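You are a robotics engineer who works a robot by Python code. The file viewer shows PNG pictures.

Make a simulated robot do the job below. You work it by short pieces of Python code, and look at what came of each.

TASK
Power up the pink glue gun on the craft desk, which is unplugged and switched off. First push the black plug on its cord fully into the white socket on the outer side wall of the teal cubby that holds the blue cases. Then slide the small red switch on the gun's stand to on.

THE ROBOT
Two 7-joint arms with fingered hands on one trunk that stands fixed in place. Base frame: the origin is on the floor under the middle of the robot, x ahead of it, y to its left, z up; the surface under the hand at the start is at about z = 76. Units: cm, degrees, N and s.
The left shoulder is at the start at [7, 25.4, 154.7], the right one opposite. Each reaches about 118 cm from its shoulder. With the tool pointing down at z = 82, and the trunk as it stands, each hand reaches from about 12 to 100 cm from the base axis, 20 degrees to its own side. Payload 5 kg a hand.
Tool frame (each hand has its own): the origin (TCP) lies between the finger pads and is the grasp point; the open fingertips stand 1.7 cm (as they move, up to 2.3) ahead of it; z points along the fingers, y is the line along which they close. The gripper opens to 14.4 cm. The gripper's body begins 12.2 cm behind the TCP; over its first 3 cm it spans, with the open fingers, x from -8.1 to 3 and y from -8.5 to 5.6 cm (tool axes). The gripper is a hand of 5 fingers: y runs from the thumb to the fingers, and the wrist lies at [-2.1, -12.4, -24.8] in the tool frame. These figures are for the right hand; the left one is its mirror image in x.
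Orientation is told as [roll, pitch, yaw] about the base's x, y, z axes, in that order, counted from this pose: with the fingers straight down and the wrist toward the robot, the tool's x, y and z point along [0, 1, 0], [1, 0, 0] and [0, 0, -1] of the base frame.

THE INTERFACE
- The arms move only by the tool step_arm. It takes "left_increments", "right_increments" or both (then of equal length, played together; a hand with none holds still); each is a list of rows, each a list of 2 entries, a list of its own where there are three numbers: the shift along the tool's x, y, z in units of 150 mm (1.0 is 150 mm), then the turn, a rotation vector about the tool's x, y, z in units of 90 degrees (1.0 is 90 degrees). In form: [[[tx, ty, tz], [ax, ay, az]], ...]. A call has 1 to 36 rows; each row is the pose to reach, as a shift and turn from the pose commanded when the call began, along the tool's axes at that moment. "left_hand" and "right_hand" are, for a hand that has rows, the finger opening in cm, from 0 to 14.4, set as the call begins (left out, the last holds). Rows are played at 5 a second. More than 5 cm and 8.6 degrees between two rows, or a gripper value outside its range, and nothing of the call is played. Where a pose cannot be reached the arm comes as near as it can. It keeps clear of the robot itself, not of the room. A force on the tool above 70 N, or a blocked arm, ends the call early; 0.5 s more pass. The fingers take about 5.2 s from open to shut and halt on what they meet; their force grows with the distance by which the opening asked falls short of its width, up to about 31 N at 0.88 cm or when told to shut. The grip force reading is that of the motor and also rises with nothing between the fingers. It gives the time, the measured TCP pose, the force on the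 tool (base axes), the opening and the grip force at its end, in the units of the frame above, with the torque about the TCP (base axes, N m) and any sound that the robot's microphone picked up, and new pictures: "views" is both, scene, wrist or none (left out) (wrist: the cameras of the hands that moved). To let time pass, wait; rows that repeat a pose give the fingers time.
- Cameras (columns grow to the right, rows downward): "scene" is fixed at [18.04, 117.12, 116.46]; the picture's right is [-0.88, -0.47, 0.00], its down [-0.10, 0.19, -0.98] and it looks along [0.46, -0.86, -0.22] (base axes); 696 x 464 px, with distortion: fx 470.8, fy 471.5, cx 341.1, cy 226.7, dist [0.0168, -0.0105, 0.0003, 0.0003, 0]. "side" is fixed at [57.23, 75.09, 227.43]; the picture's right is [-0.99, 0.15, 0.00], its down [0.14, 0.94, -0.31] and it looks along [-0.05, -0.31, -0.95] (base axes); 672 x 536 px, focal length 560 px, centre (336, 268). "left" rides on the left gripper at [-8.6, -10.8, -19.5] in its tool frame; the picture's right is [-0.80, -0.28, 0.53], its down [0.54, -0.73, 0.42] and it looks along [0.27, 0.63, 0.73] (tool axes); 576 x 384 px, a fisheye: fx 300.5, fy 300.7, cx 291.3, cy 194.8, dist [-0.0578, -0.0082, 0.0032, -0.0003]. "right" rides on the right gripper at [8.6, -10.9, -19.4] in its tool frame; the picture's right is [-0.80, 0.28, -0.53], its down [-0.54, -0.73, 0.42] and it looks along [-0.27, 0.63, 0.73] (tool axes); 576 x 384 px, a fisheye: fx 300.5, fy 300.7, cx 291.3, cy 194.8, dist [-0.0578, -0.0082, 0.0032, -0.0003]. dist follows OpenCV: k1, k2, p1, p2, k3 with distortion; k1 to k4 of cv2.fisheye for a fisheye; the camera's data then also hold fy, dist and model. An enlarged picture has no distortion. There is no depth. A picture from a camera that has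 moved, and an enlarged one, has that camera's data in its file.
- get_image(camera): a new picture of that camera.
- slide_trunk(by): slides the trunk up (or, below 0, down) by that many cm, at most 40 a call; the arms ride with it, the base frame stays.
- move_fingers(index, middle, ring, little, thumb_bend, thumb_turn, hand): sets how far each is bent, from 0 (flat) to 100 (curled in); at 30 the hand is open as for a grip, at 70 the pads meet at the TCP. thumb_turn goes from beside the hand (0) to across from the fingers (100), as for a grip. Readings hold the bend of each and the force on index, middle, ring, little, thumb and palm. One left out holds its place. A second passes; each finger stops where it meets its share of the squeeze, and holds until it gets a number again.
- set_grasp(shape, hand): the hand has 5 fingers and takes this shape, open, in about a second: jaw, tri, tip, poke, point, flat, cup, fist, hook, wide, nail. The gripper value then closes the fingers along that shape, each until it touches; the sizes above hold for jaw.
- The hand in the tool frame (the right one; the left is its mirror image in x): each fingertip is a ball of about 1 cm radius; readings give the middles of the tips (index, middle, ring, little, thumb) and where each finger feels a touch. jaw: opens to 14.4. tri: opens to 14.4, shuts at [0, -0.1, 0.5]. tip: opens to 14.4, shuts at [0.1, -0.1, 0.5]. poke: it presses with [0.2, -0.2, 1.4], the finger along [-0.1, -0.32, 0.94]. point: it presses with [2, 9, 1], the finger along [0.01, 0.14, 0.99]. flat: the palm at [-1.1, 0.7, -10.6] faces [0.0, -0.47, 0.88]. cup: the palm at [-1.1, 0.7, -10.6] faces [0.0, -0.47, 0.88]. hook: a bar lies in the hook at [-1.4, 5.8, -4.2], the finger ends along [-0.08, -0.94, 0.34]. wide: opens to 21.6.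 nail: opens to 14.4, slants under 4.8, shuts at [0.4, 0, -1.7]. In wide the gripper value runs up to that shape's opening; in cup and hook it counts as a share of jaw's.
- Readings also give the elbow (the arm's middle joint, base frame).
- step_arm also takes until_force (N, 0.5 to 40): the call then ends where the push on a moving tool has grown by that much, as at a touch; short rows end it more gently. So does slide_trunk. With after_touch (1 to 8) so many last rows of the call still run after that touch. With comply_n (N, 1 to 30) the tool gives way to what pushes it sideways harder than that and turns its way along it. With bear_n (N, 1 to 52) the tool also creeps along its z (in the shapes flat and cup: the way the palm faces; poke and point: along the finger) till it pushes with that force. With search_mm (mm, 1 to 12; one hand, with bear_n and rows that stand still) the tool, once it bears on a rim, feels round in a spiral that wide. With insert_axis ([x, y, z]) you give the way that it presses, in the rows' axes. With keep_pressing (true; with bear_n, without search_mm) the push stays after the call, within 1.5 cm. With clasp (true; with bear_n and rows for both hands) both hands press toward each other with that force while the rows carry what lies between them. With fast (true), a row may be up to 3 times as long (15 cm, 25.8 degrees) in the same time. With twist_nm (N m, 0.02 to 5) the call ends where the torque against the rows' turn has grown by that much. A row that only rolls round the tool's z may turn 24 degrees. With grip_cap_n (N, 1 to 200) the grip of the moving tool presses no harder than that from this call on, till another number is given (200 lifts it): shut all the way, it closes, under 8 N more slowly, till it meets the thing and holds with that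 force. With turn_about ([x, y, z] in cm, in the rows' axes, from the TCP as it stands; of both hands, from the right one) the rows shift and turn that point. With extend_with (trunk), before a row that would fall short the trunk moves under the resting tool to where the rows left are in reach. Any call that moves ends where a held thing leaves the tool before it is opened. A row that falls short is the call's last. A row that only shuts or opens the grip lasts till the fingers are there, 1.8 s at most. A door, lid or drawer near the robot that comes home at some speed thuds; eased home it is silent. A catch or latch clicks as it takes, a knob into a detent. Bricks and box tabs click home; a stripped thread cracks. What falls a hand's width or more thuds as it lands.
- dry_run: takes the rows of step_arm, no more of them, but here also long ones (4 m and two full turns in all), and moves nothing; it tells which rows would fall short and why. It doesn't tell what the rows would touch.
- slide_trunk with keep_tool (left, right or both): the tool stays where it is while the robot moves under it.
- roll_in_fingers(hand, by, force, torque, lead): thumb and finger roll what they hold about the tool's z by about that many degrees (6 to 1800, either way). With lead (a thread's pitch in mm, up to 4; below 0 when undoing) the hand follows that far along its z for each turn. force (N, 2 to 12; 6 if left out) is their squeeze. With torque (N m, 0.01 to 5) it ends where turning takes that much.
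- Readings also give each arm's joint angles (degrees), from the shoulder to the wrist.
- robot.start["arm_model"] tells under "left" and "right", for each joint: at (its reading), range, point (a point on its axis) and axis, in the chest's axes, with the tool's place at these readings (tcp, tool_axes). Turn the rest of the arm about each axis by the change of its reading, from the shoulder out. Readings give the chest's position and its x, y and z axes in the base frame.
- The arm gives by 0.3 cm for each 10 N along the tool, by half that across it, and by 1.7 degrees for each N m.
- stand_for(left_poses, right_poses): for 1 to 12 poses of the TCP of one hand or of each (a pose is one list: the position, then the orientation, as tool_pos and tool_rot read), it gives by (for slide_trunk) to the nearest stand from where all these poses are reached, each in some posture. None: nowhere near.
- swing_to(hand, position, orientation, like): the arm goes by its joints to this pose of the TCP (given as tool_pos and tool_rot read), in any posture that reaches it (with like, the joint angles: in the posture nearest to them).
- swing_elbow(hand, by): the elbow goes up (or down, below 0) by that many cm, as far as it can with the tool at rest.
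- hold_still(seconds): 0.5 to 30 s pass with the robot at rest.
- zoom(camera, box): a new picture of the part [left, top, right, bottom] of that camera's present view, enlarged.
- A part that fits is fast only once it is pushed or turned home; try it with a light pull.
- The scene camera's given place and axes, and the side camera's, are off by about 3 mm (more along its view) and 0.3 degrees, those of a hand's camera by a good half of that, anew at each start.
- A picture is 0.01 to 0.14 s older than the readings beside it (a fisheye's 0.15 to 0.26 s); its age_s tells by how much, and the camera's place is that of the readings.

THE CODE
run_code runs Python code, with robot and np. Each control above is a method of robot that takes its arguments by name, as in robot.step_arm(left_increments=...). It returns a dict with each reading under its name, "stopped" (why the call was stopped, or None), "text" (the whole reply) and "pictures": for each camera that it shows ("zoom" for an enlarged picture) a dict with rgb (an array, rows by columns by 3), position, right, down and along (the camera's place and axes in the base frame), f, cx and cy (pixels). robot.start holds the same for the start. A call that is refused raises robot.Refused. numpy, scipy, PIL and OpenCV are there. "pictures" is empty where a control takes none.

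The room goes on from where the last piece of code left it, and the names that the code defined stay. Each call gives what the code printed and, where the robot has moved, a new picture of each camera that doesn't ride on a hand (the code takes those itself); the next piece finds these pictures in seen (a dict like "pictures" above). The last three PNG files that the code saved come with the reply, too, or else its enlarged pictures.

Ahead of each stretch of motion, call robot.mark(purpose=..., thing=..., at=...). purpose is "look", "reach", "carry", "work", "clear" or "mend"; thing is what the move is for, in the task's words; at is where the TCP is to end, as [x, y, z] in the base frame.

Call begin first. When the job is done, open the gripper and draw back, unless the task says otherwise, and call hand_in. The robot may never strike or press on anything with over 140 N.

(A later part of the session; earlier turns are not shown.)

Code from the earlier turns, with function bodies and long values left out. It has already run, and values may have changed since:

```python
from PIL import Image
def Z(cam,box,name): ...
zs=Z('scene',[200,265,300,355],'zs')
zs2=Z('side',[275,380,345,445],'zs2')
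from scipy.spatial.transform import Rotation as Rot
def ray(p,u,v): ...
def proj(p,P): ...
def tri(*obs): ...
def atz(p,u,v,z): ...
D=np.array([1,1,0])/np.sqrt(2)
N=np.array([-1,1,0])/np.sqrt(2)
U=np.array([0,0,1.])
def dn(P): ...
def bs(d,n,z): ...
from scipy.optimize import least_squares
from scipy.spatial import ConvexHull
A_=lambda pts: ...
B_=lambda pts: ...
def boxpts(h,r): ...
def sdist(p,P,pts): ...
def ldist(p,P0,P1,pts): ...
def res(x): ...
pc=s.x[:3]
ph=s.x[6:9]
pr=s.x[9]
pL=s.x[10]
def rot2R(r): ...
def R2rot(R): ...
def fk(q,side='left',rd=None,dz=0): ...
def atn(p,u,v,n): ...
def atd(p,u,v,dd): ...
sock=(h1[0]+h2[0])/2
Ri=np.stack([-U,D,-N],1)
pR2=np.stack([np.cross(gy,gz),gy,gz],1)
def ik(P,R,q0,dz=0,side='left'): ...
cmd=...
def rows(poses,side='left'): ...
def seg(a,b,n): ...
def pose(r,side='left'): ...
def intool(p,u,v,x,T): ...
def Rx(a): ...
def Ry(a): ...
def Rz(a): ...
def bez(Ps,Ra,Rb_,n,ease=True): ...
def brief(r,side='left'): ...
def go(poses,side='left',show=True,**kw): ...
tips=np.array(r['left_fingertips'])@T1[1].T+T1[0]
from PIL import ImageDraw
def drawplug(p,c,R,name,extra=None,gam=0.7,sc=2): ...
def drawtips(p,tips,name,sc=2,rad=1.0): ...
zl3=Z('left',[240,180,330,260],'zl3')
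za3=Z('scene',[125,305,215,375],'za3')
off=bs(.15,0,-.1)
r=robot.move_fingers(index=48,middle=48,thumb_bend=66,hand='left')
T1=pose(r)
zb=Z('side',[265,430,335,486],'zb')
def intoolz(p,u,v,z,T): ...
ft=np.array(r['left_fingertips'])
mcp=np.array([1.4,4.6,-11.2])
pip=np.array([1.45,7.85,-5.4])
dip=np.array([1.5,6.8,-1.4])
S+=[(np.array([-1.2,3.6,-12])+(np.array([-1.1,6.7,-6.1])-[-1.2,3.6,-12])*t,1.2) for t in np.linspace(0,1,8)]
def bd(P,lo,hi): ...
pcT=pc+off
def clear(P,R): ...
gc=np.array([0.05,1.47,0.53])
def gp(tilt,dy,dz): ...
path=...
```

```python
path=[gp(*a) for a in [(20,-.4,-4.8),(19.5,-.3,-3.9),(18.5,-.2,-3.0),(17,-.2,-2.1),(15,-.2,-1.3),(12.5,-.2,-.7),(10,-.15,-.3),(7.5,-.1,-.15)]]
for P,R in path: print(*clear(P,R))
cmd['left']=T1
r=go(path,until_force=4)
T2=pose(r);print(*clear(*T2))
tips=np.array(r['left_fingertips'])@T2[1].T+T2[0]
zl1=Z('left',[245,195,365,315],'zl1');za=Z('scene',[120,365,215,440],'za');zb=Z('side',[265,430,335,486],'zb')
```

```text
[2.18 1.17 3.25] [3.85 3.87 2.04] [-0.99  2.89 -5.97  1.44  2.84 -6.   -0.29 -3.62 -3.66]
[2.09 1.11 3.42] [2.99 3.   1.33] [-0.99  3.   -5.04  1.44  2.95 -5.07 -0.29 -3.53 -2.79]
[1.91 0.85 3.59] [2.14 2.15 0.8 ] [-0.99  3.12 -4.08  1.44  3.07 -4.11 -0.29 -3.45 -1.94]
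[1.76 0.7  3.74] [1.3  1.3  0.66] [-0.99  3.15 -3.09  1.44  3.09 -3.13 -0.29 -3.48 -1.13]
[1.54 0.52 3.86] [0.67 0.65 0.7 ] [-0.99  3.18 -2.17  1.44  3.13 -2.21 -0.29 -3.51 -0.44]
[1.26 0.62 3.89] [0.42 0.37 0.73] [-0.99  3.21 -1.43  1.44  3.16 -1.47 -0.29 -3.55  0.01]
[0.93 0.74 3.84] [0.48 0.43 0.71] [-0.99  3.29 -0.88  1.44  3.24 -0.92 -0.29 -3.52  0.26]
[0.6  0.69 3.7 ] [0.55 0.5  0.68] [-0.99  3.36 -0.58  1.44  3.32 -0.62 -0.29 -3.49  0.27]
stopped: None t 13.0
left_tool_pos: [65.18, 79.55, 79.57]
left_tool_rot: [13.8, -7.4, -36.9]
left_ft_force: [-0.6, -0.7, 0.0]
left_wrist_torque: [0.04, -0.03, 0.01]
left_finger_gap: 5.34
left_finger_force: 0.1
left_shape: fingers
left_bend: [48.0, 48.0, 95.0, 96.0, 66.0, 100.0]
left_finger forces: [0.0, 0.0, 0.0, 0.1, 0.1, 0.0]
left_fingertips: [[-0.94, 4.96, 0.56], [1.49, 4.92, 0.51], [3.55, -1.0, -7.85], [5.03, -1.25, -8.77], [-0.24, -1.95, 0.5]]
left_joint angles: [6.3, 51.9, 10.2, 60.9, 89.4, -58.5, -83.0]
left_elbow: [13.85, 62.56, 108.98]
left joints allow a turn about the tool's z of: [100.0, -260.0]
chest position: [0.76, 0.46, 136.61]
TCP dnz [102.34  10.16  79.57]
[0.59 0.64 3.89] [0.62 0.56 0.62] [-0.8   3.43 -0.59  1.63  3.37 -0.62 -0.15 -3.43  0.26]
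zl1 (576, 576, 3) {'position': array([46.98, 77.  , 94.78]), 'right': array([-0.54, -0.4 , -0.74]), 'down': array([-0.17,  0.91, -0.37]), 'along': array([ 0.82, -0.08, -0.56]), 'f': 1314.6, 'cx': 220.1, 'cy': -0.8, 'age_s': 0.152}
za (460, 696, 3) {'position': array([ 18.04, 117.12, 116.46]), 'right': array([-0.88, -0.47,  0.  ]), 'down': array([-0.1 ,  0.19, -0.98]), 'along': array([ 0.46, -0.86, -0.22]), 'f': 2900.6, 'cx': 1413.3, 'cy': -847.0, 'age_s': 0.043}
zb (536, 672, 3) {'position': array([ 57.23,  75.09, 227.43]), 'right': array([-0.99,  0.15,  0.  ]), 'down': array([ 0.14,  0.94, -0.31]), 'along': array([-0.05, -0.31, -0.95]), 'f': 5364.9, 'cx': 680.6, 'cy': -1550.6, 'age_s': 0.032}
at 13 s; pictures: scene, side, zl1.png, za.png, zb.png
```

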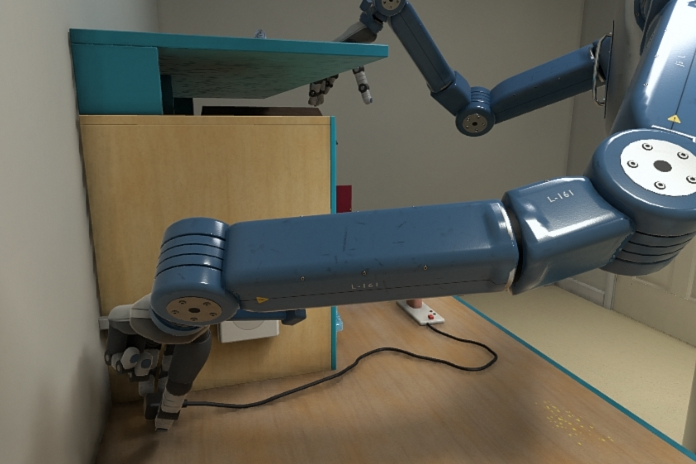

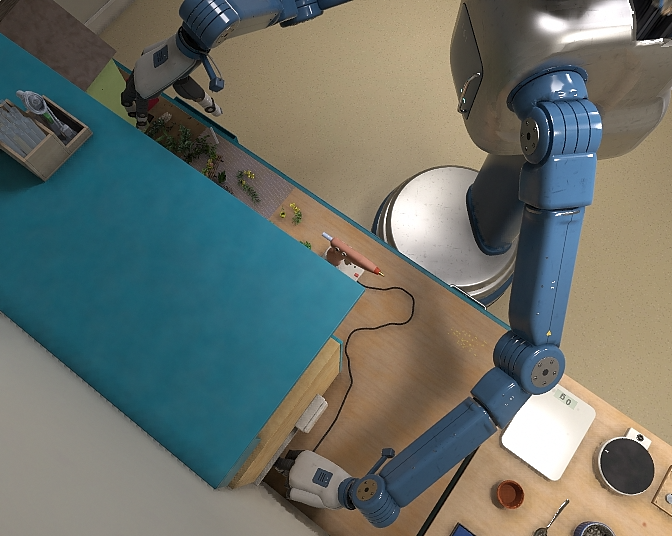

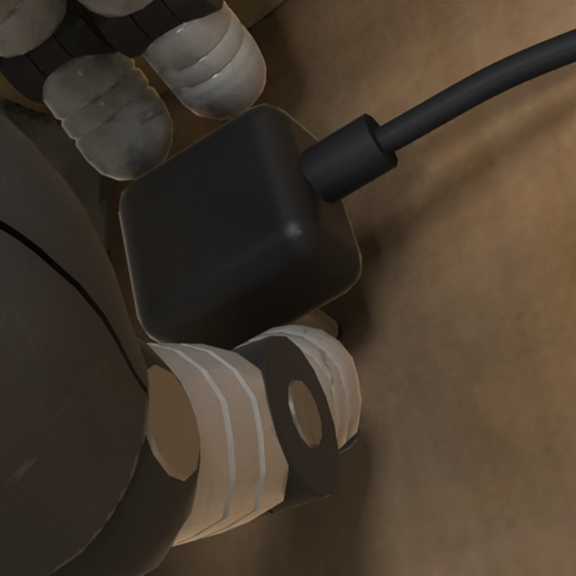

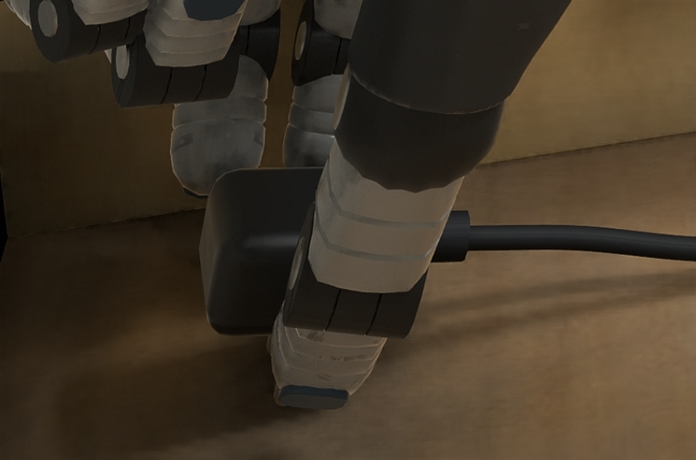

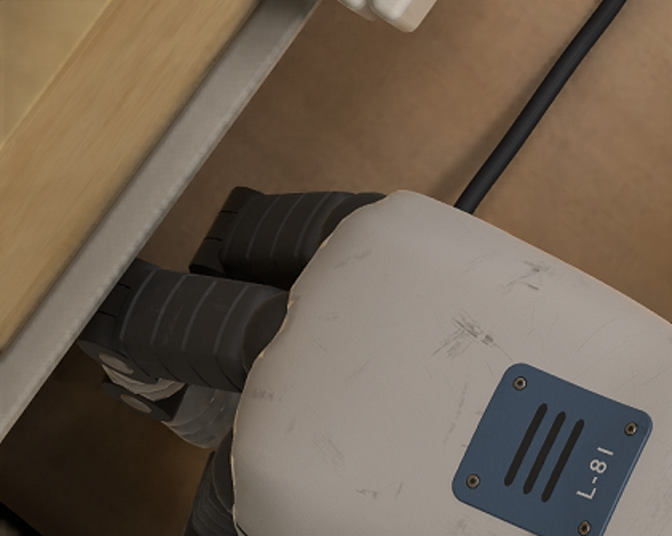

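```python
cmd['left']=T2
P,R=gp(5.5,-.1,-.12);P=P+pR2@[-.15,0,0];print(*clear(P,R))
r=go([(P,R)],show=False);print(r['stopped'],*clear(*pose(r)))
r=robot.move_fingers(index=60,middle=60,thumb_bend=77,hand='left');brief(r)
T3=pose(r)
print((np.array(r['left_fingertips'])@T3[1].T+T3[0]-pcT)@pR2)
zl1=Z('left',[245,195,365,315],'zl1');za=Z('scene',[120,365,215,440],'za')
```

```text
[0.36 0.54 3.43] [0.56 0.52 0.69] [-1.14  3.38 -0.42  1.29  3.33 -0.47 -0.44 -3.51  0.18]
None [0.47 0.74 3.35] [0.44 0.4  0.81] [-1.31  3.25 -0.25  1.12  3.21 -0.31 -0.6  -3.63  0.36]
stopped: None t 14.5
left_tool_pos: [64.9, 79.32, 79.41]
left_tool_rot: [14.3, -5.5, -36.9]
left_ft_force: [0.2, 1.0, 1.7]
left_mean force: [-0.13, 0.04, 0.71]
left_wrist_torque: [0.01, -0.09, 0.0]
left_finger_gap: 3.71
left_finger_force: 20.6
left_shape: fingers
left_bend: [48.0, 49.0, 95.0, 96.0, 74.0, 100.0]
left_finger forces: [11.7, 9.4, 0.0, 0.0, 21.7, 0.0]
left_fingertips: [[-1.05, 4.82, 0.68], [1.6, 4.63, 0.79], [3.55, -1.0, -7.85], [5.03, -1.25, -8.77], [-0.62, -0.28, 0.15]]
left_touch: [[-0.94, 4.06, 0.57], [1.58, 3.86, 0.74], -, -, [-0.51, 0.49, 0.33]]
left_joint angles: [5.4, 52.5, 9.4, 62.8, 87.7, -57.8, -80.8]
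left_elbow: [13.12, 62.86, 108.82]
chest position: [0.73, 0.46, 136.62]
TCP dnz [101.98  10.2   79.41]
[[-1.32  3.2  -0.22]
 [ 1.33  3.03 -0.1 ]
 [ 3.25 -3.43 -8.15]
 [ 4.73 -3.77 -9.04]
 [-0.89 -1.92 -0.24]]
zl1 (576, 576, 3) {'position': array([46.98, 76.31, 95.06]), 'right': array([-0.55, -0.38, -0.74]), 'down': array([-0.18,  0.92, -0.34]), 'along': array([ 0.81, -0.06, -0.58]), 'f': 1314.6, 'cx': 220.1, 'cy': -0.8, 'age_s': 0.152}
za (460, 696, 3) {'position': array([ 18.04, 117.12, 116.46]), 'right': array([-0.88, -0.47,  0.  ]), 'down': array([-0.1 ,  0.19, -0.98]), 'along': array([ 0.46, -0.86, -0.22]), 'f': 2900.6, 'cx': 1413.3, 'cy': -847.0, 'age_s': 0.043}
at 15 s; pictures: scene, side, zl1.png, za.png
```

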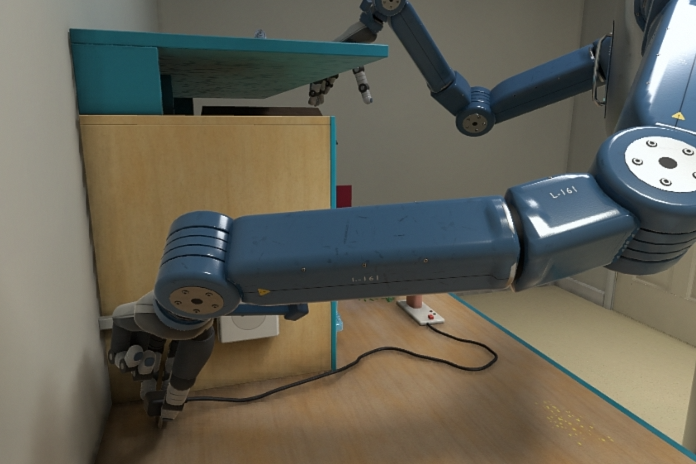

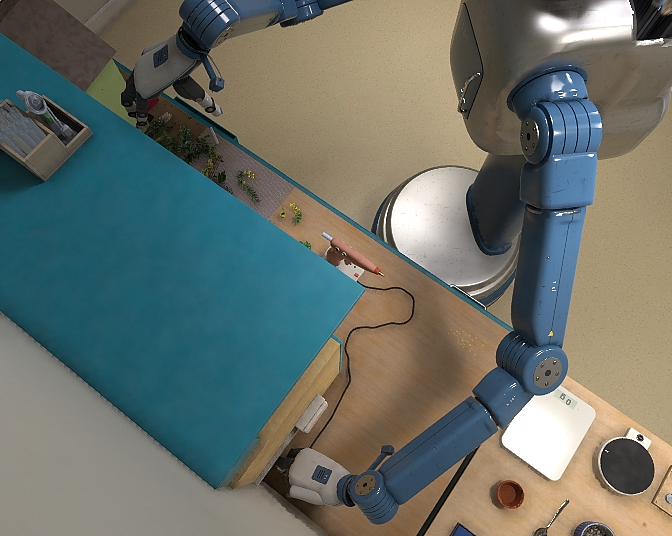

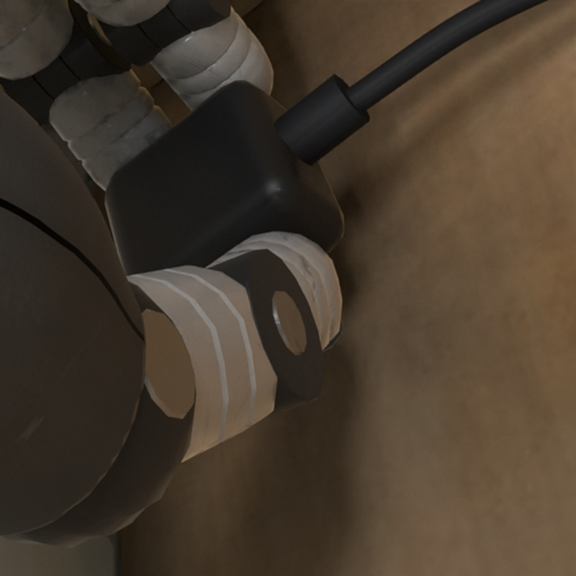

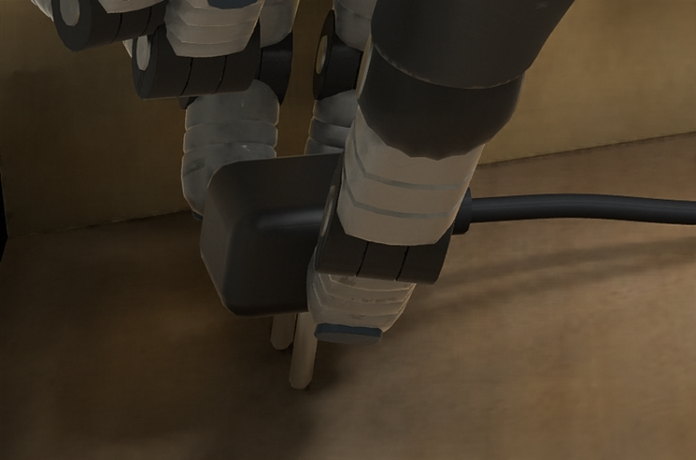

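```python
def fix(p,cam):
    q=dict(p)
    q['position']=p['position']+(off if cam!='left' else -0.30*p['down']+0.0*p['right'])
    return q
def up(p,box,name,k=4,g=.55):
    a=Image.fromarray(p['rgb']).crop(box);a=a.resize((a.width*k,a.height*k),Image.BICUBIC)
    Image.fromarray((255*(np.array(a)/255.)**g).astype(np.uint8)).save(name+'.png')
    return lambda pts:(np.array(pts,float)+.5)/k-.5+box[:2]
fa=up(za,(180,130,490,400),'a');fb=up(zl1,(90,60,390,300),'b')
```

```text
at 15 s; pictures: a.png, b.png
```

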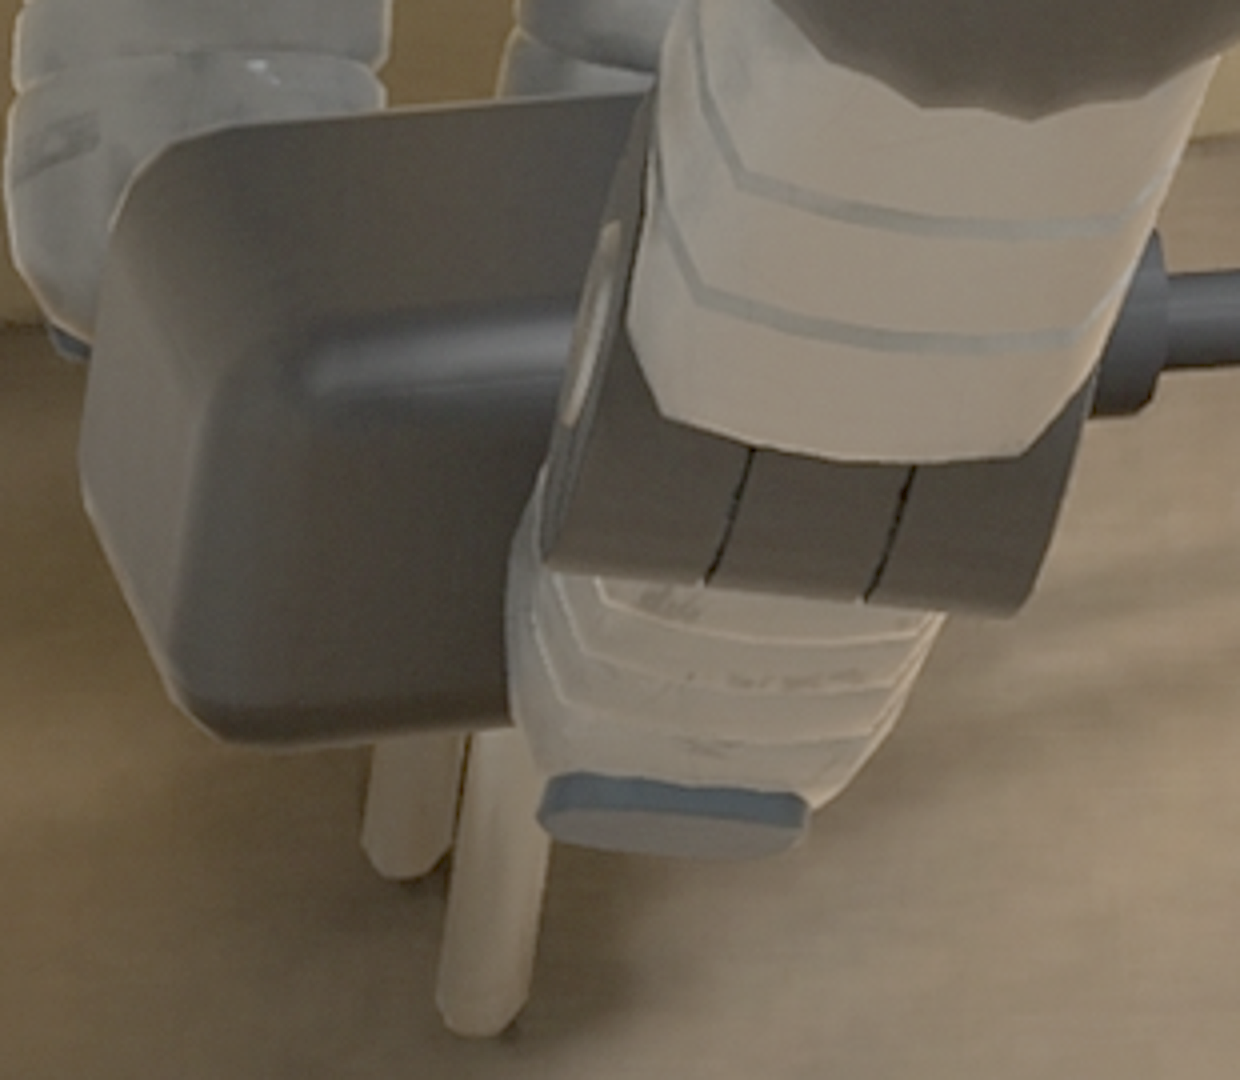

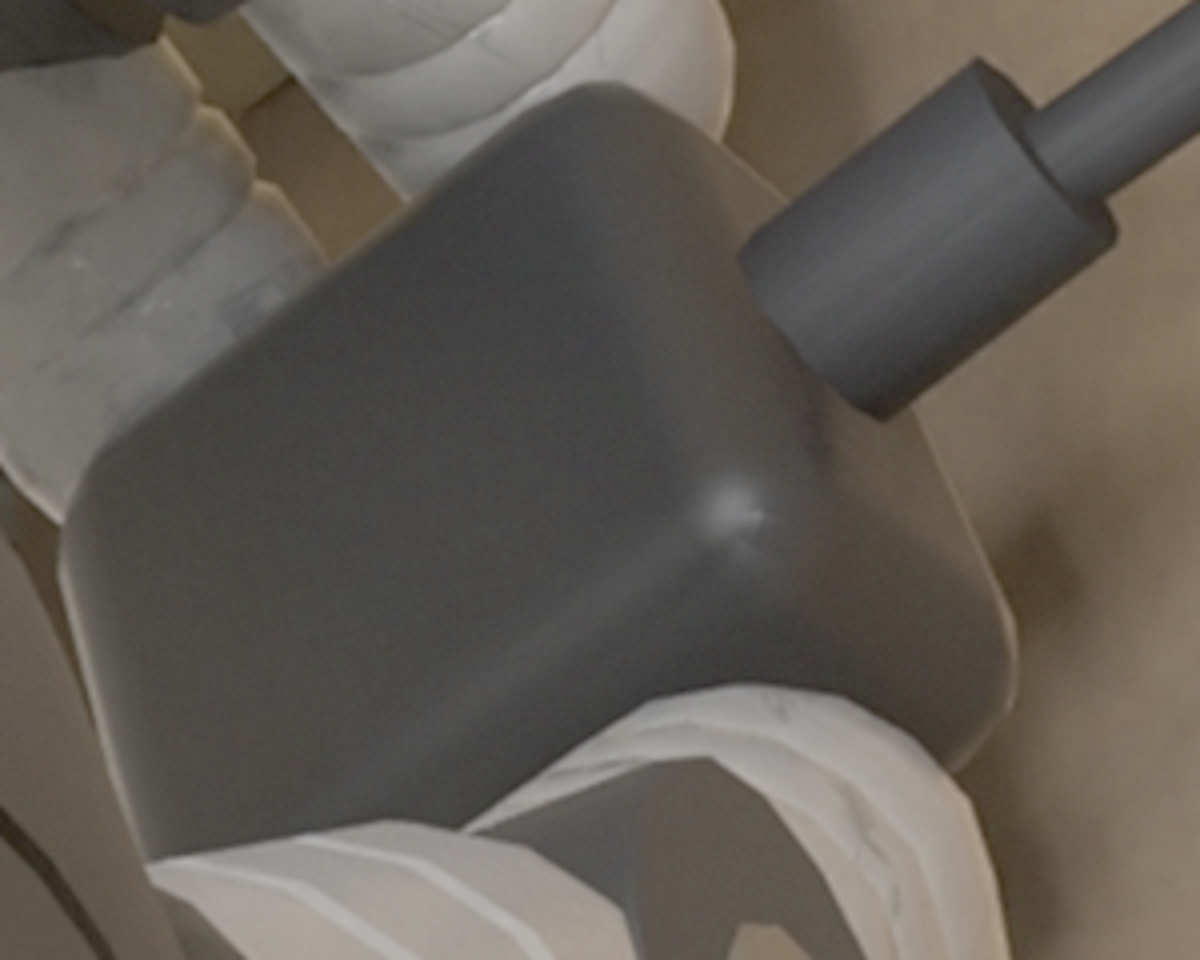

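```python
oa2=fa([(640,93),(450,108),(230,126),(170,145),(130,180),(105,250),(80,450),(88,510),(170,690),(225,742),(280,748),(500,728)])
ob2=fb([(130,820),(65,600),(62,530),(100,455),(330,268),(510,122),(580,83),(625,84),(690,125),(780,195),(930,440),(1012,620),(1016,680),(965,757)])
ph=np.array([2.0,1.79,1.2])
zaF=fix(za,'scene');zlF=fix(zl1,'left')
def res(x):
    c=pcT+x[:3];R=pR2@Rot.from_rotvec(x[3:6]).as_matrix()
    P=boxpts(ph,pr)@R.T+c;W=lambda q:c+R@np.array(q)
    e=[sdist(zaF,P,oa2),sdist(zlF,P+x[6]*zl1['right']+x[7]*zl1['down'],ob2)]
    e.append(ldist(zaF,W([0,-.95,0]),W([0,-.95,3]),fa([(502,850),(485,990)])))
    e.append(ldist(zaF,W([0,.95,0]),W([0,.95,3]),fa([(417,750),(408,830)])))
    e.append((proj(zaF,[W([0,-.95,ph[2]+pL-.24]),W([0,.95,ph[2]+pL-.24])])-fa([(484,990),(408,832)])).ravel()*.5)
    e.append(x[6:8]*5)
    return np.concatenate(e)
s=least_squares(res,np.zeros(8));print(s.x,np.degrees(s.x[3:6]),np.abs(s.fun).max())
c=pcT+s.x[:3];R=pR2@Rot.from_rotvec(s.x[3:6]).as_matrix()
hc=T3[1].T@(c-T3[0]);hR=T3[1].T@R
print('in hand',hc,Rot.from_matrix(hR).as_rotvec(degrees=True))
print('tips in plug',(np.array(r['left_fingertips'])-hc)@hR)
sockT=sock+off
def tool_for(gap,hc,hR,dd=0,dz=0):
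    Rt=Ri@hR.T;return sockT+N*(gap+ph[2]+pL)+D*dd+U*dz-Rt@hc,Rt
cmd['left']=T3
Pe,Re=tool_for(2.0,hc,hR);print(dn(Pe),R2rot(Re))
Ra=T3[1]@Rx(-8)
p1=[(T3[0]+bs(0,.6,.6),T3[1]@Rx(-1.5)),(T3[0]+bs(-.2,1.6,1.6),T3[1]@Rx(-4)),(T3[0]+bs(-.7,2.8,2.8),Ra)]
path=p1+bez([p1[-1][0],p1[-1][0]+bs(-4,4,4),Pe+bs(1,7,0),Pe],Ra,Re,22)
q=np.array(r['left_joint angles'])
for P,R in path: print(dn(P),clear(P,R)[0],'pin',dn(P+R@(hc+hR@[0,0,3.1])),'low',dn(P+R@[8.2,0,-10]),'wrist',dn(P+R@[2.1,-12.4,-24.8]))
print(robot.dry_run(left_increments=rows(path+[tool_for(-2.5,hc,hR)]))['text'])
```

```text
[ 0.59 -0.65 -0.13  0.1  -0.02 -0.1  -0.15  0.21] [ 5.95 -0.97 -6.02] 1.2610313919402785
in hand [0.05 2.46 0.75] [11.64 -0.89 -6.11]
tips in plug [[-1.35  2.17 -0.51]
 [ 1.3   2.29 -0.44]
 [ 3.81 -4.74 -7.82]
 [ 5.3  -5.02 -8.71]
 [-0.38 -2.86 -0.02]]
[87.5   9.85 88.79] [-89.74  -6.16  56.64]
[101.98  10.8   80.01] [1.16 0.86 3.77] pin [103.19   8.67  76.58] low [107.21  12.94  91.64] wrist [ 95.85  25.39 102.88]
[101.78  11.8   81.01] [2.43 1.4  4.2 ] pin [102.99   9.52  77.69] low [106.95  14.37  92.58] wrist [ 95.66  27.39 103.2 ]
[101.28  13.    82.21] [4.09 3.03 4.42] pin [102.48  10.48  79.06] low [106.37  16.25  93.64] wrist [ 95.2   30.14 103.24]
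[101.01  13.25  82.47] [4.59 3.53 4.69] pin [102.18  10.66  79.37] low [106.33  16.96  93.66] wrist [ 95.13  30.94 103.1 ]
[100.64  13.57  82.8 ] [5.25 4.22 5.05] pin [101.77  10.88  79.77] low [106.23  17.87  93.64] wrist [ 95.    31.97 102.88]
[100.16  13.92  83.2 ] [6.01 5.   5.52] pin [101.26  11.12  80.26] low [106.04  18.94  93.57] wrist [ 94.75  33.15 102.55]
[99.58 14.3  83.64] [6.7  5.67 6.09] pin [100.64  11.36  80.82] low [105.75  20.11  93.41] wrist [ 94.37  34.44 102.09]
[98.89 14.66 84.12] [7.45 6.39 6.74] pin [99.92 11.59 81.44] low [105.31  21.34  93.14] wrist [ 93.82  35.78 101.49]
[98.1  15.   84.62] [8.23 7.17 7.46] pin [99.12 11.78 82.11] low [104.71  22.57  92.76] wrist [ 93.07  37.09 100.73]
[97.23 15.28 85.12] [9.02 7.96 8.23] pin [98.25 11.92 82.8 ] low [103.94  23.74  92.24] wrist [92.11 38.32 99.83]
[96.28 15.49 85.63] [9.79 8.73 9.  ] pin [97.32 12.01 83.51] low [102.99  24.8   91.6 ] wrist [90.94 39.4  98.79]
[95.29 15.61 86.11] [10.51  9.46  9.23] pin [96.37 12.02 84.22] low [101.88  25.7   90.83] wrist [89.57 40.27 97.62]
[94.28 15.64 86.57] [11.15 10.12  9.45] pin [95.42 11.94 84.91] low [100.61  26.39  89.96] wrist [88.01 40.89 96.37]
[93.27 15.55 87.  ] [11.69 10.67  9.62] pin [94.5  11.78 85.58] low [99.21 26.85 89.  ] wrist [86.31 41.23 95.06]
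[92.29 15.34 87.38] [12.11 11.09  9.74] pin [93.62 11.53 86.2 ] low [97.73 27.06 88.  ] wrist [84.49 41.27 93.73]
[91.37 15.03 87.72] [12.39 11.37  9.78] pin [92.82 11.2  86.77] low [96.2  27.   86.97] wrist [82.63 41.   92.42]
[90.52 14.6  88.01] [12.53 11.49  9.74] pin [92.12 10.78 87.27] low [94.66 26.68 85.96] wrist [80.75 40.44 91.18]
[89.78 14.08 88.24] [12.52 11.47  9.6 ] pin [91.51 10.29 87.7 ] low [93.16 26.13 84.98] wrist [78.93 39.62 90.02]
[89.14 13.48 88.43] [12.38 11.32  9.37] pin [91.02  9.74 88.07] low [91.75 25.38 84.07] wrist [77.21 38.59 88.97]
[88.63 12.83 88.57] [12.12 11.06  9.05] pin [90.65  9.15 88.36] low [90.44 24.48 83.24] wrist [75.63 37.41 88.06]
[88.22 12.16 88.67] [11.77 10.71  8.67] pin [90.38  8.55 88.59] low [89.28 23.48 82.51] wrist [74.22 36.14 87.28]
[87.92 11.48 88.73] [11.36 10.3   8.25] pin [90.2   7.95 88.75] low [88.29 22.45 81.89] wrist [73.01 34.86 86.64]
[87.71 10.85 88.77] [10.93  9.87  7.82] pin [90.1   7.39 88.87] low [87.46 21.46 81.38] wrist [72.   33.64 86.14]
[87.58 10.29 88.78] [10.52  9.46  7.41] pin [90.06  6.9  88.95] low [86.81 20.57 80.97] wrist [71.21 32.57 85.75]
[87.5   9.85 88.79] [10.18  9.12  7.07] pin [90.05  6.51 88.99] low [86.34 19.85 80.68] wrist [70.63 31.7  85.48]
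every row is in reach
left fingertips at the last pose, as now bent (base frame): [[61.1, 69.1, 90.3], [61.2, 69.1, 87.7], [51.0, 69.5, 85.2], [50.3, 69.9, 83.6], [57.9, 65.2, 89.3]]
at 15 s; pictures: scene, side
```

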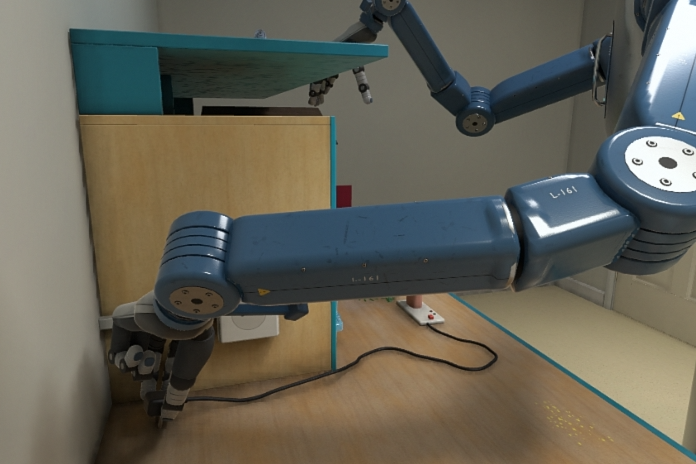

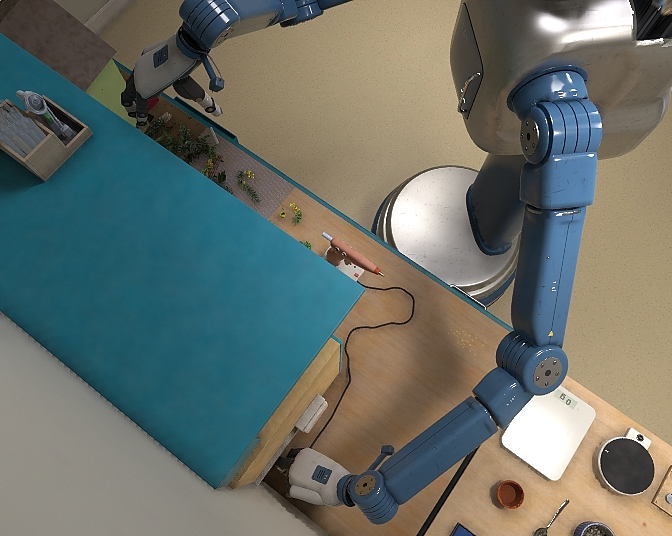

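```python
robot.mark(purpose='carry',thing='black plug',at=[float(x) for x in Pe])
r=go(path,views='wrist');T4=pose(r)
Image.fromarray(r['pictures']['left']['rgb']).resize((1152,768),Image.LANCZOS).save('left.png')
def ZP(cam,P,w,h,name):
    p=robot.get_image(camera=cam)['pictures'][cam];u,v=proj(p,P)[0]
    H,W=p['rgb'].shape[:2]
    u=np.clip(u,w/2,W-w/2);v=np.clip(v,h/2,H-h/2)
    q=robot.zoom(camera=cam,box=[int(u-w/2),int(v-h/2),int(u+w/2),int(v+h/2)])['pictures']['zoom']
    Image.fromarray((255*(q['rgb']/255.)**.75).astype(np.uint8)).resize((q['rgb'].shape[1]*2,q['rgb'].shape[0]*2),Image.BICUBIC).save(name+'.png')
    return q
zl4=ZP('left',sockT+N*3,110,110,'zl4');zb4=ZP('side',sockT+N*3,60,48,'zb4')
```

```text
stopped: None t 19.9
left_tool_pos: [54.68, 68.75, 88.66]
left_tool_rot: [-89.6, -6.3, 56.5]
left_ft_force: [-0.3, 0.5, -1.0]
left_wrist_torque: [0.0, -0.02, 0.01]
left_finger_gap: 3.71
left_finger_force: 20.9
left_shape: fingers
left_bend: [48.0, 49.0, 95.0, 96.0, 74.0, 100.0]
left_finger forces: [11.3, 9.9, 0.0, 0.0, 21.2, 0.0]
left_fingertips: [[-1.05, 4.82, 0.68], [1.61, 4.65, 0.89], [3.55, -1.0, -7.85], [5.03, -1.25, -8.77], [-0.62, -0.28, 0.15]]
left_touch: [[-0.99, 4.05, 0.56], [1.49, 3.87, 0.7], -, -, [-0.52, 0.54, 0.24]]
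left_joint angles: [-18.2, 19.4, 40.8, 83.5, 131.9, -39.2, -22.2]
left_elbow: [-3.8, 43.0, 94.63]
left joints allow a turn about the tool's z of: [90.0, -190.0]
chest position: [0.7, 0.22, 136.66]
TCP dnz [87.28  9.95 88.66]
at 20 s; pictures: scene, side, left.png, zl4.png, zb4.png
```

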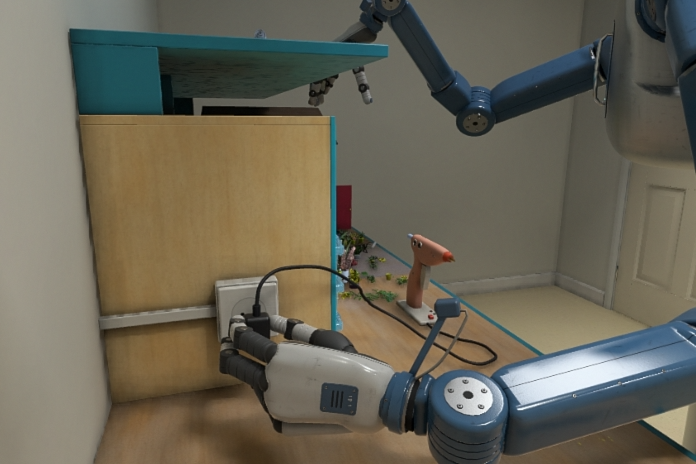

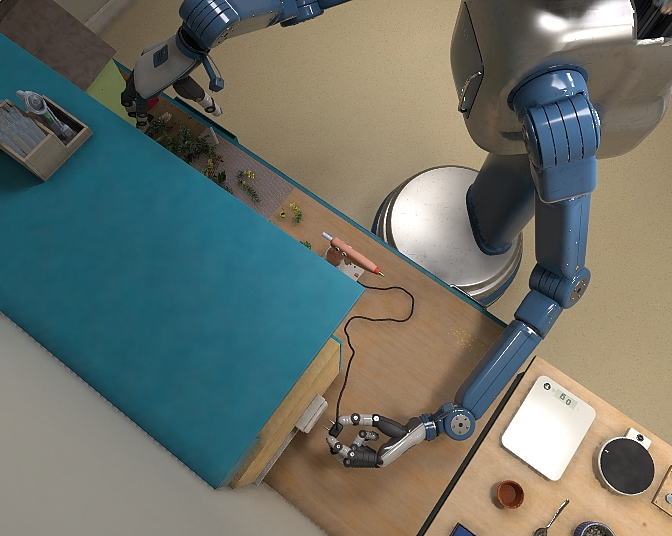

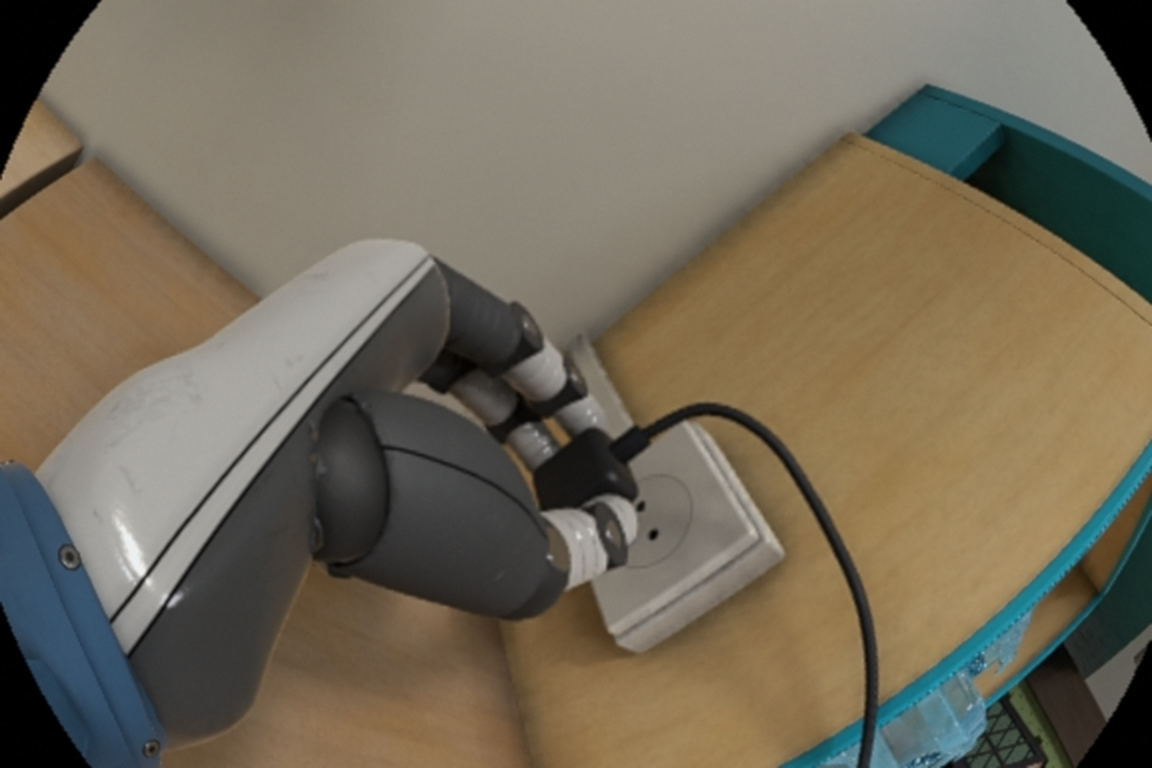

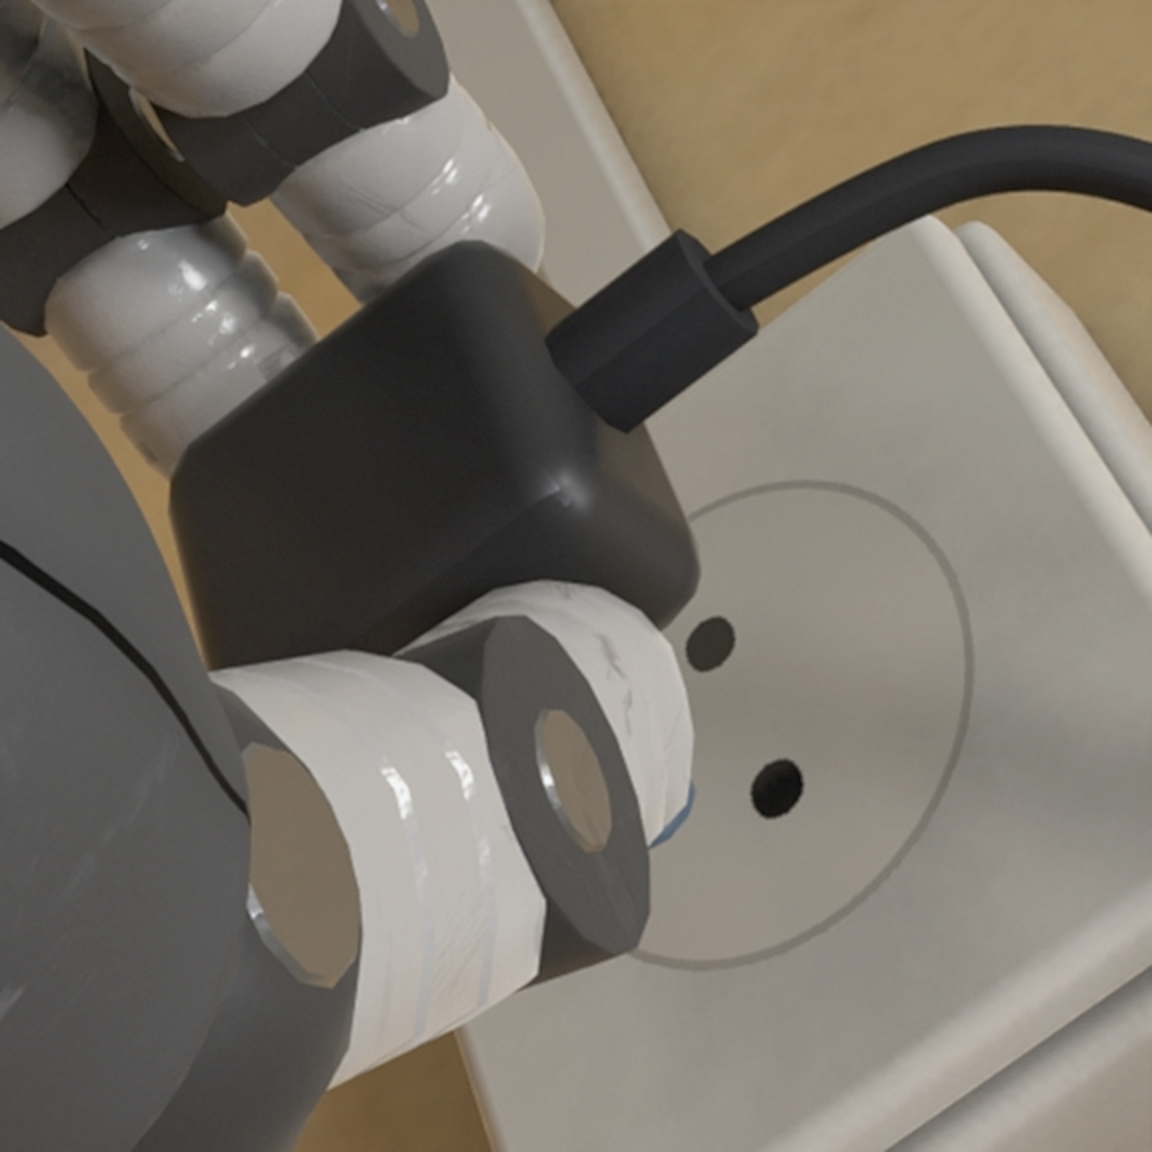

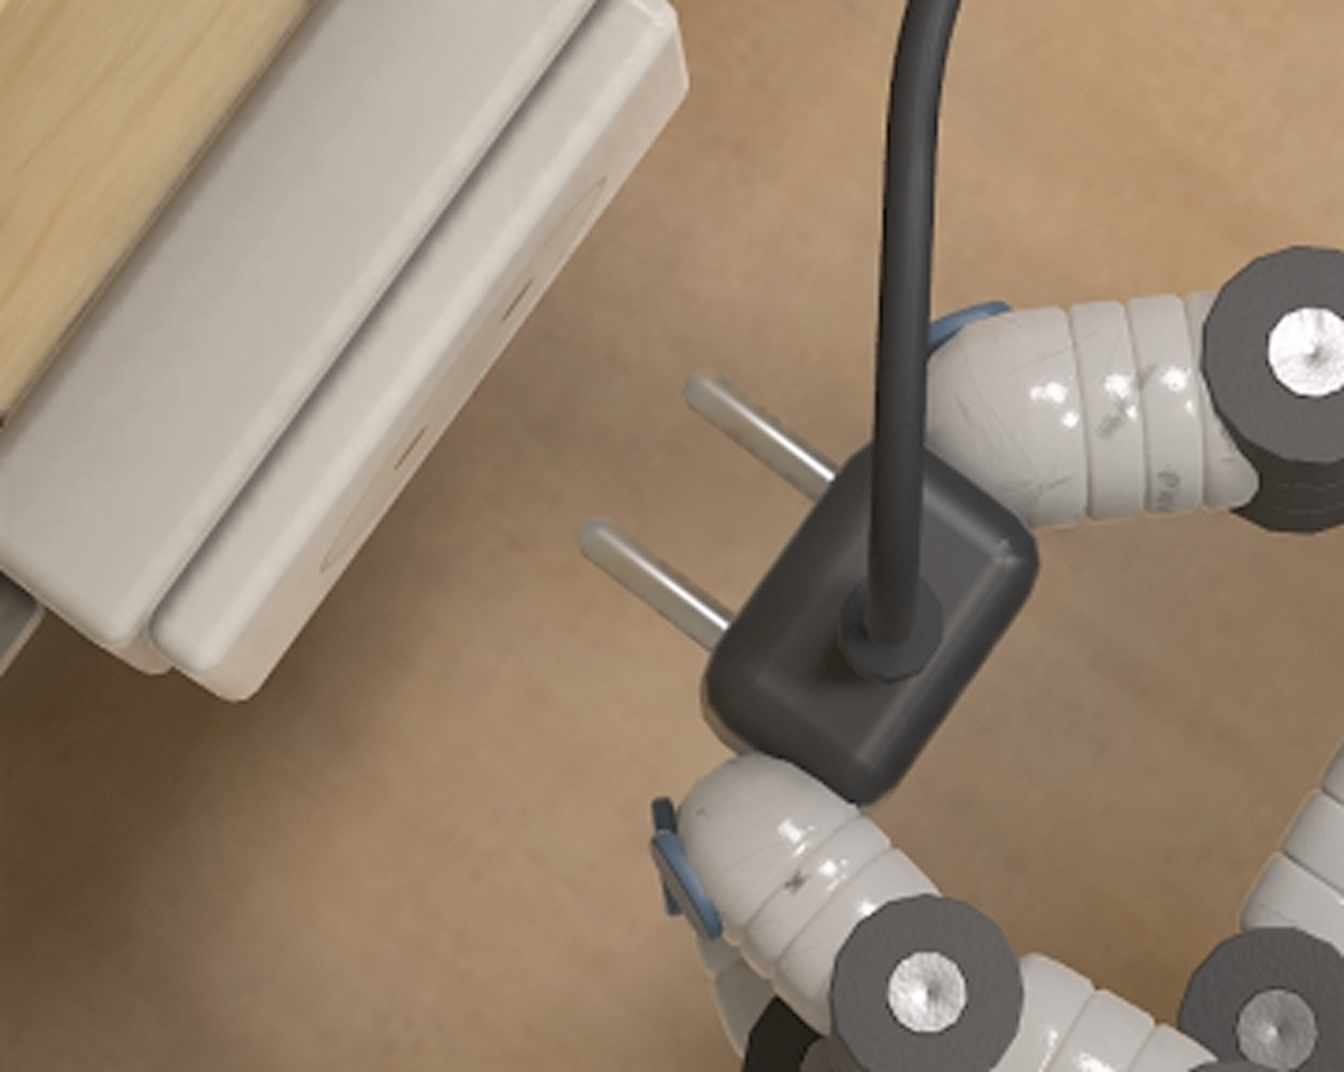

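```python
za4=ZP('scene',sockT+N*4,90,60,'za4')
```

```text
at 20 s; pictures: za4.png
```

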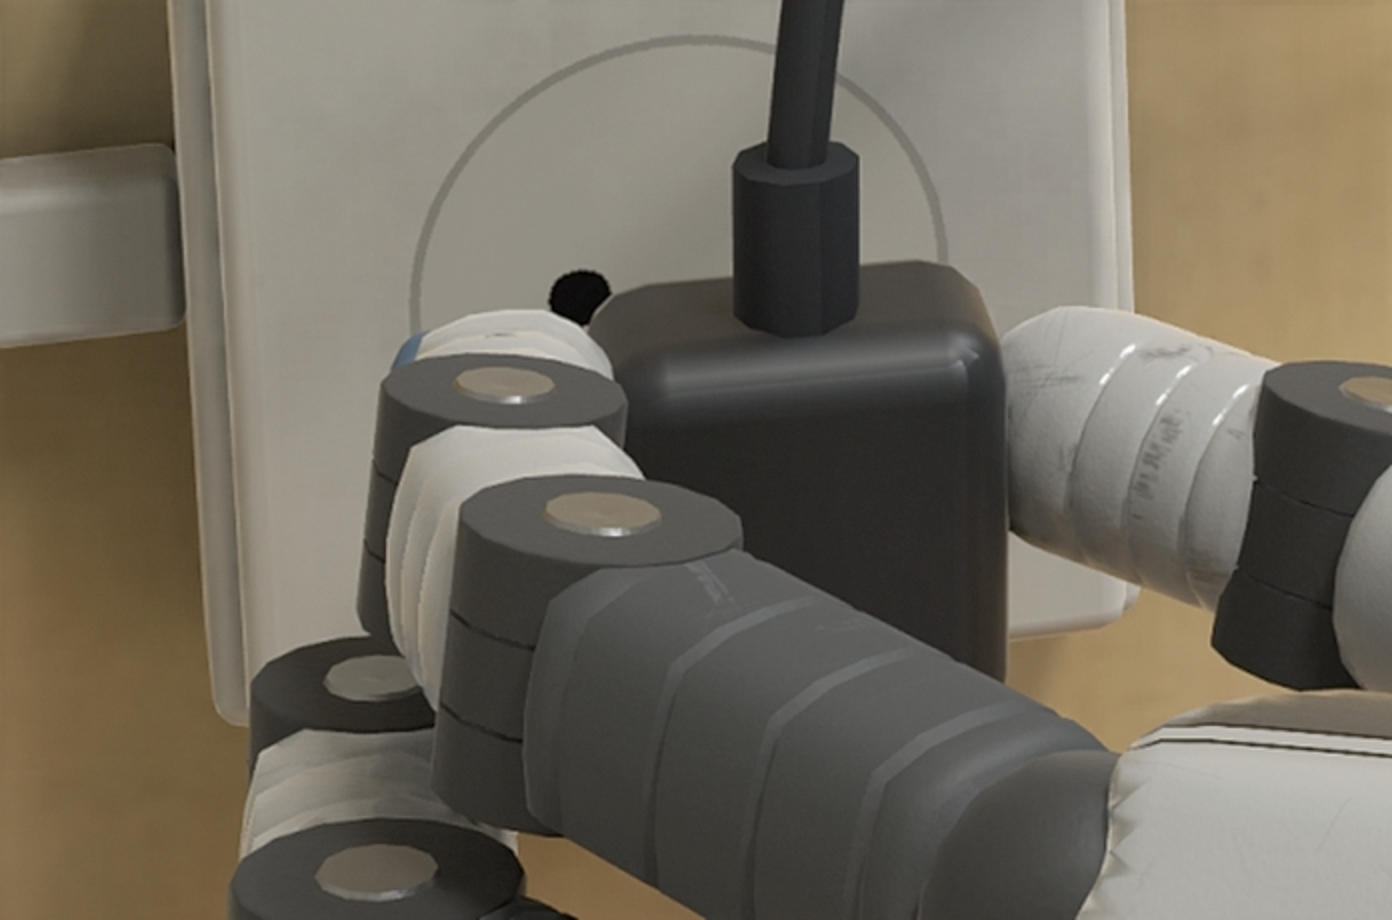

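```python
H2=lambda pts:(np.array(pts,float)+.5)/2-.5
holes=np.array([sock+.95*D,sock-.95*D])
oa4=H2([(600,312),(620,293),(655,284),(730,277),(865,265),(918,260),(950,268),(978,292),(1000,350),(1007,420),(1007,560),(1007,670)])
ob4=H2([(850,458),(790,545),(715,650),(701,695),(706,722),(735,748),(868,803),(895,783),(960,690),(1030,590),(1039,555),(1025,522),(980,487),(935,455)])
ol4=H2([(205,650),(172,530),(171,490),(190,447),(315,343),(430,258),(462,241),(490,243),(525,265),(570,302),(655,445),(695,550),(699,580),(690,602),(668,624)])
def res(x):
    c=sock+N*5.1+x[:3];R=Ri@Rot.from_rotvec(x[3:6]).as_matrix()
    P=boxpts(ph,pr)@R.T+c;W=lambda q:c+R@np.array(q)
    cams=[]
    for i,p in enumerate((za4,zb4,zl4)):
        q=dict(p);q['position']=p['position']+x[6+2*i]*p['right']+x[7+2*i]*p['down'];cams.append(q)
    a,b,l=cams;l['position']=l['position']+x[14]*l['along']
    e=[sdist(a,P,oa4),sdist(b,P,ob4),sdist(l,P,ol4)]
    e.append(2*(proj(a,holes[0])-H2([(580,296)])).ravel())
    e.append(2*(proj(b,holes)-H2([(410,447),(517,301)])).ravel())
    e.append(2*(proj(l,holes)-H2([(710.5,643.5),(777.5,788.5)])).ravel())
    e.append(ldist(b,W([0,-.95,0]),W([0,-.95,3]),H2([(706,392),(820,479)])))
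    e.append(ldist(b,W([0,.95,0]),W([0,.95,3]),H2([(600,540),(720,632)])))
    e.append((proj(b,[W([0,-.95,ph[2]+pL-.24]),W([0,.95,ph[2]+pL-.24])])-H2([(706,392),(600,540)])).ravel())
    se=W([x[12],0,x[13]])
    e+= [(proj(a,se)-H2([(796,162)])).ravel(),(proj(b,se)-H2([(891,628)])).ravel(),(proj(l,se)-H2([(719,283)])).ravel()]
    e.append([x[14]*3])
    return np.concatenate(e)
x0=np.zeros(15);x0[12]=-3.4
s=least_squares(res,x0);print(s.x,np.degrees(s.x[3:6]),np.abs(s.fun).max())
c4=sock+N*5.1+s.x[:3];R4=Ri@Rot.from_rotvec(s.x[3:6]).as_matrix()
for sg in(.95,-.95): print('pin tip rel hole (D,N,z)',dn(c4+R4@[0,sg,3.1]-sock-sg*D))
print('socket yaw check',dn(tri((zs,188,128),(zs2,305,425))[0]),dn(tri((zs,480,101),(zs2,476,187))[0]),dn(atz(zb4,262,683,85.1)),dn(atz(zb4,680,105,85.1)))
hc2=T4[1].T@(c4+off-T4[0]);hR2=T4[1].T@R4;print(hc2,Rot.from_matrix(hR2).as_rotvec(degrees=True))
print('tips in plug',(np.array(r['left_fingertips'])-hc2)@hR2)
```

```text
[-0.27 -0.38 -0.23 -0.   -0.02  0.02 -0.06  0.05  0.03 -0.03  0.11 -0.21
 -3.42 -0.17 -0.13] [-0.14 -1.4   1.36] 4.607258123138536
pin tip rel hole (D,N,z) [-0.45  1.93 -0.13]
pin tip rel hole (D,N,z) [-0.45  1.92 -0.18]
socket yaw check [93.9   4.35 93.11] [85.82  4.32 93.05] [97.68 11.01 85.1 ] [82.56 11.19 85.1 ]
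[0.13 2.19 0.87] [11.28 -2.55 -5.02]
tips in plug [[-1.42  2.44 -0.63]
 [ 1.25  2.53 -0.54]
 [ 3.38 -4.55 -8.11]
 [ 4.85 -4.85 -9.04]
 [-0.55 -2.61 -0.19]]
at 20 s; pictures: none, as the robot has not moved
```

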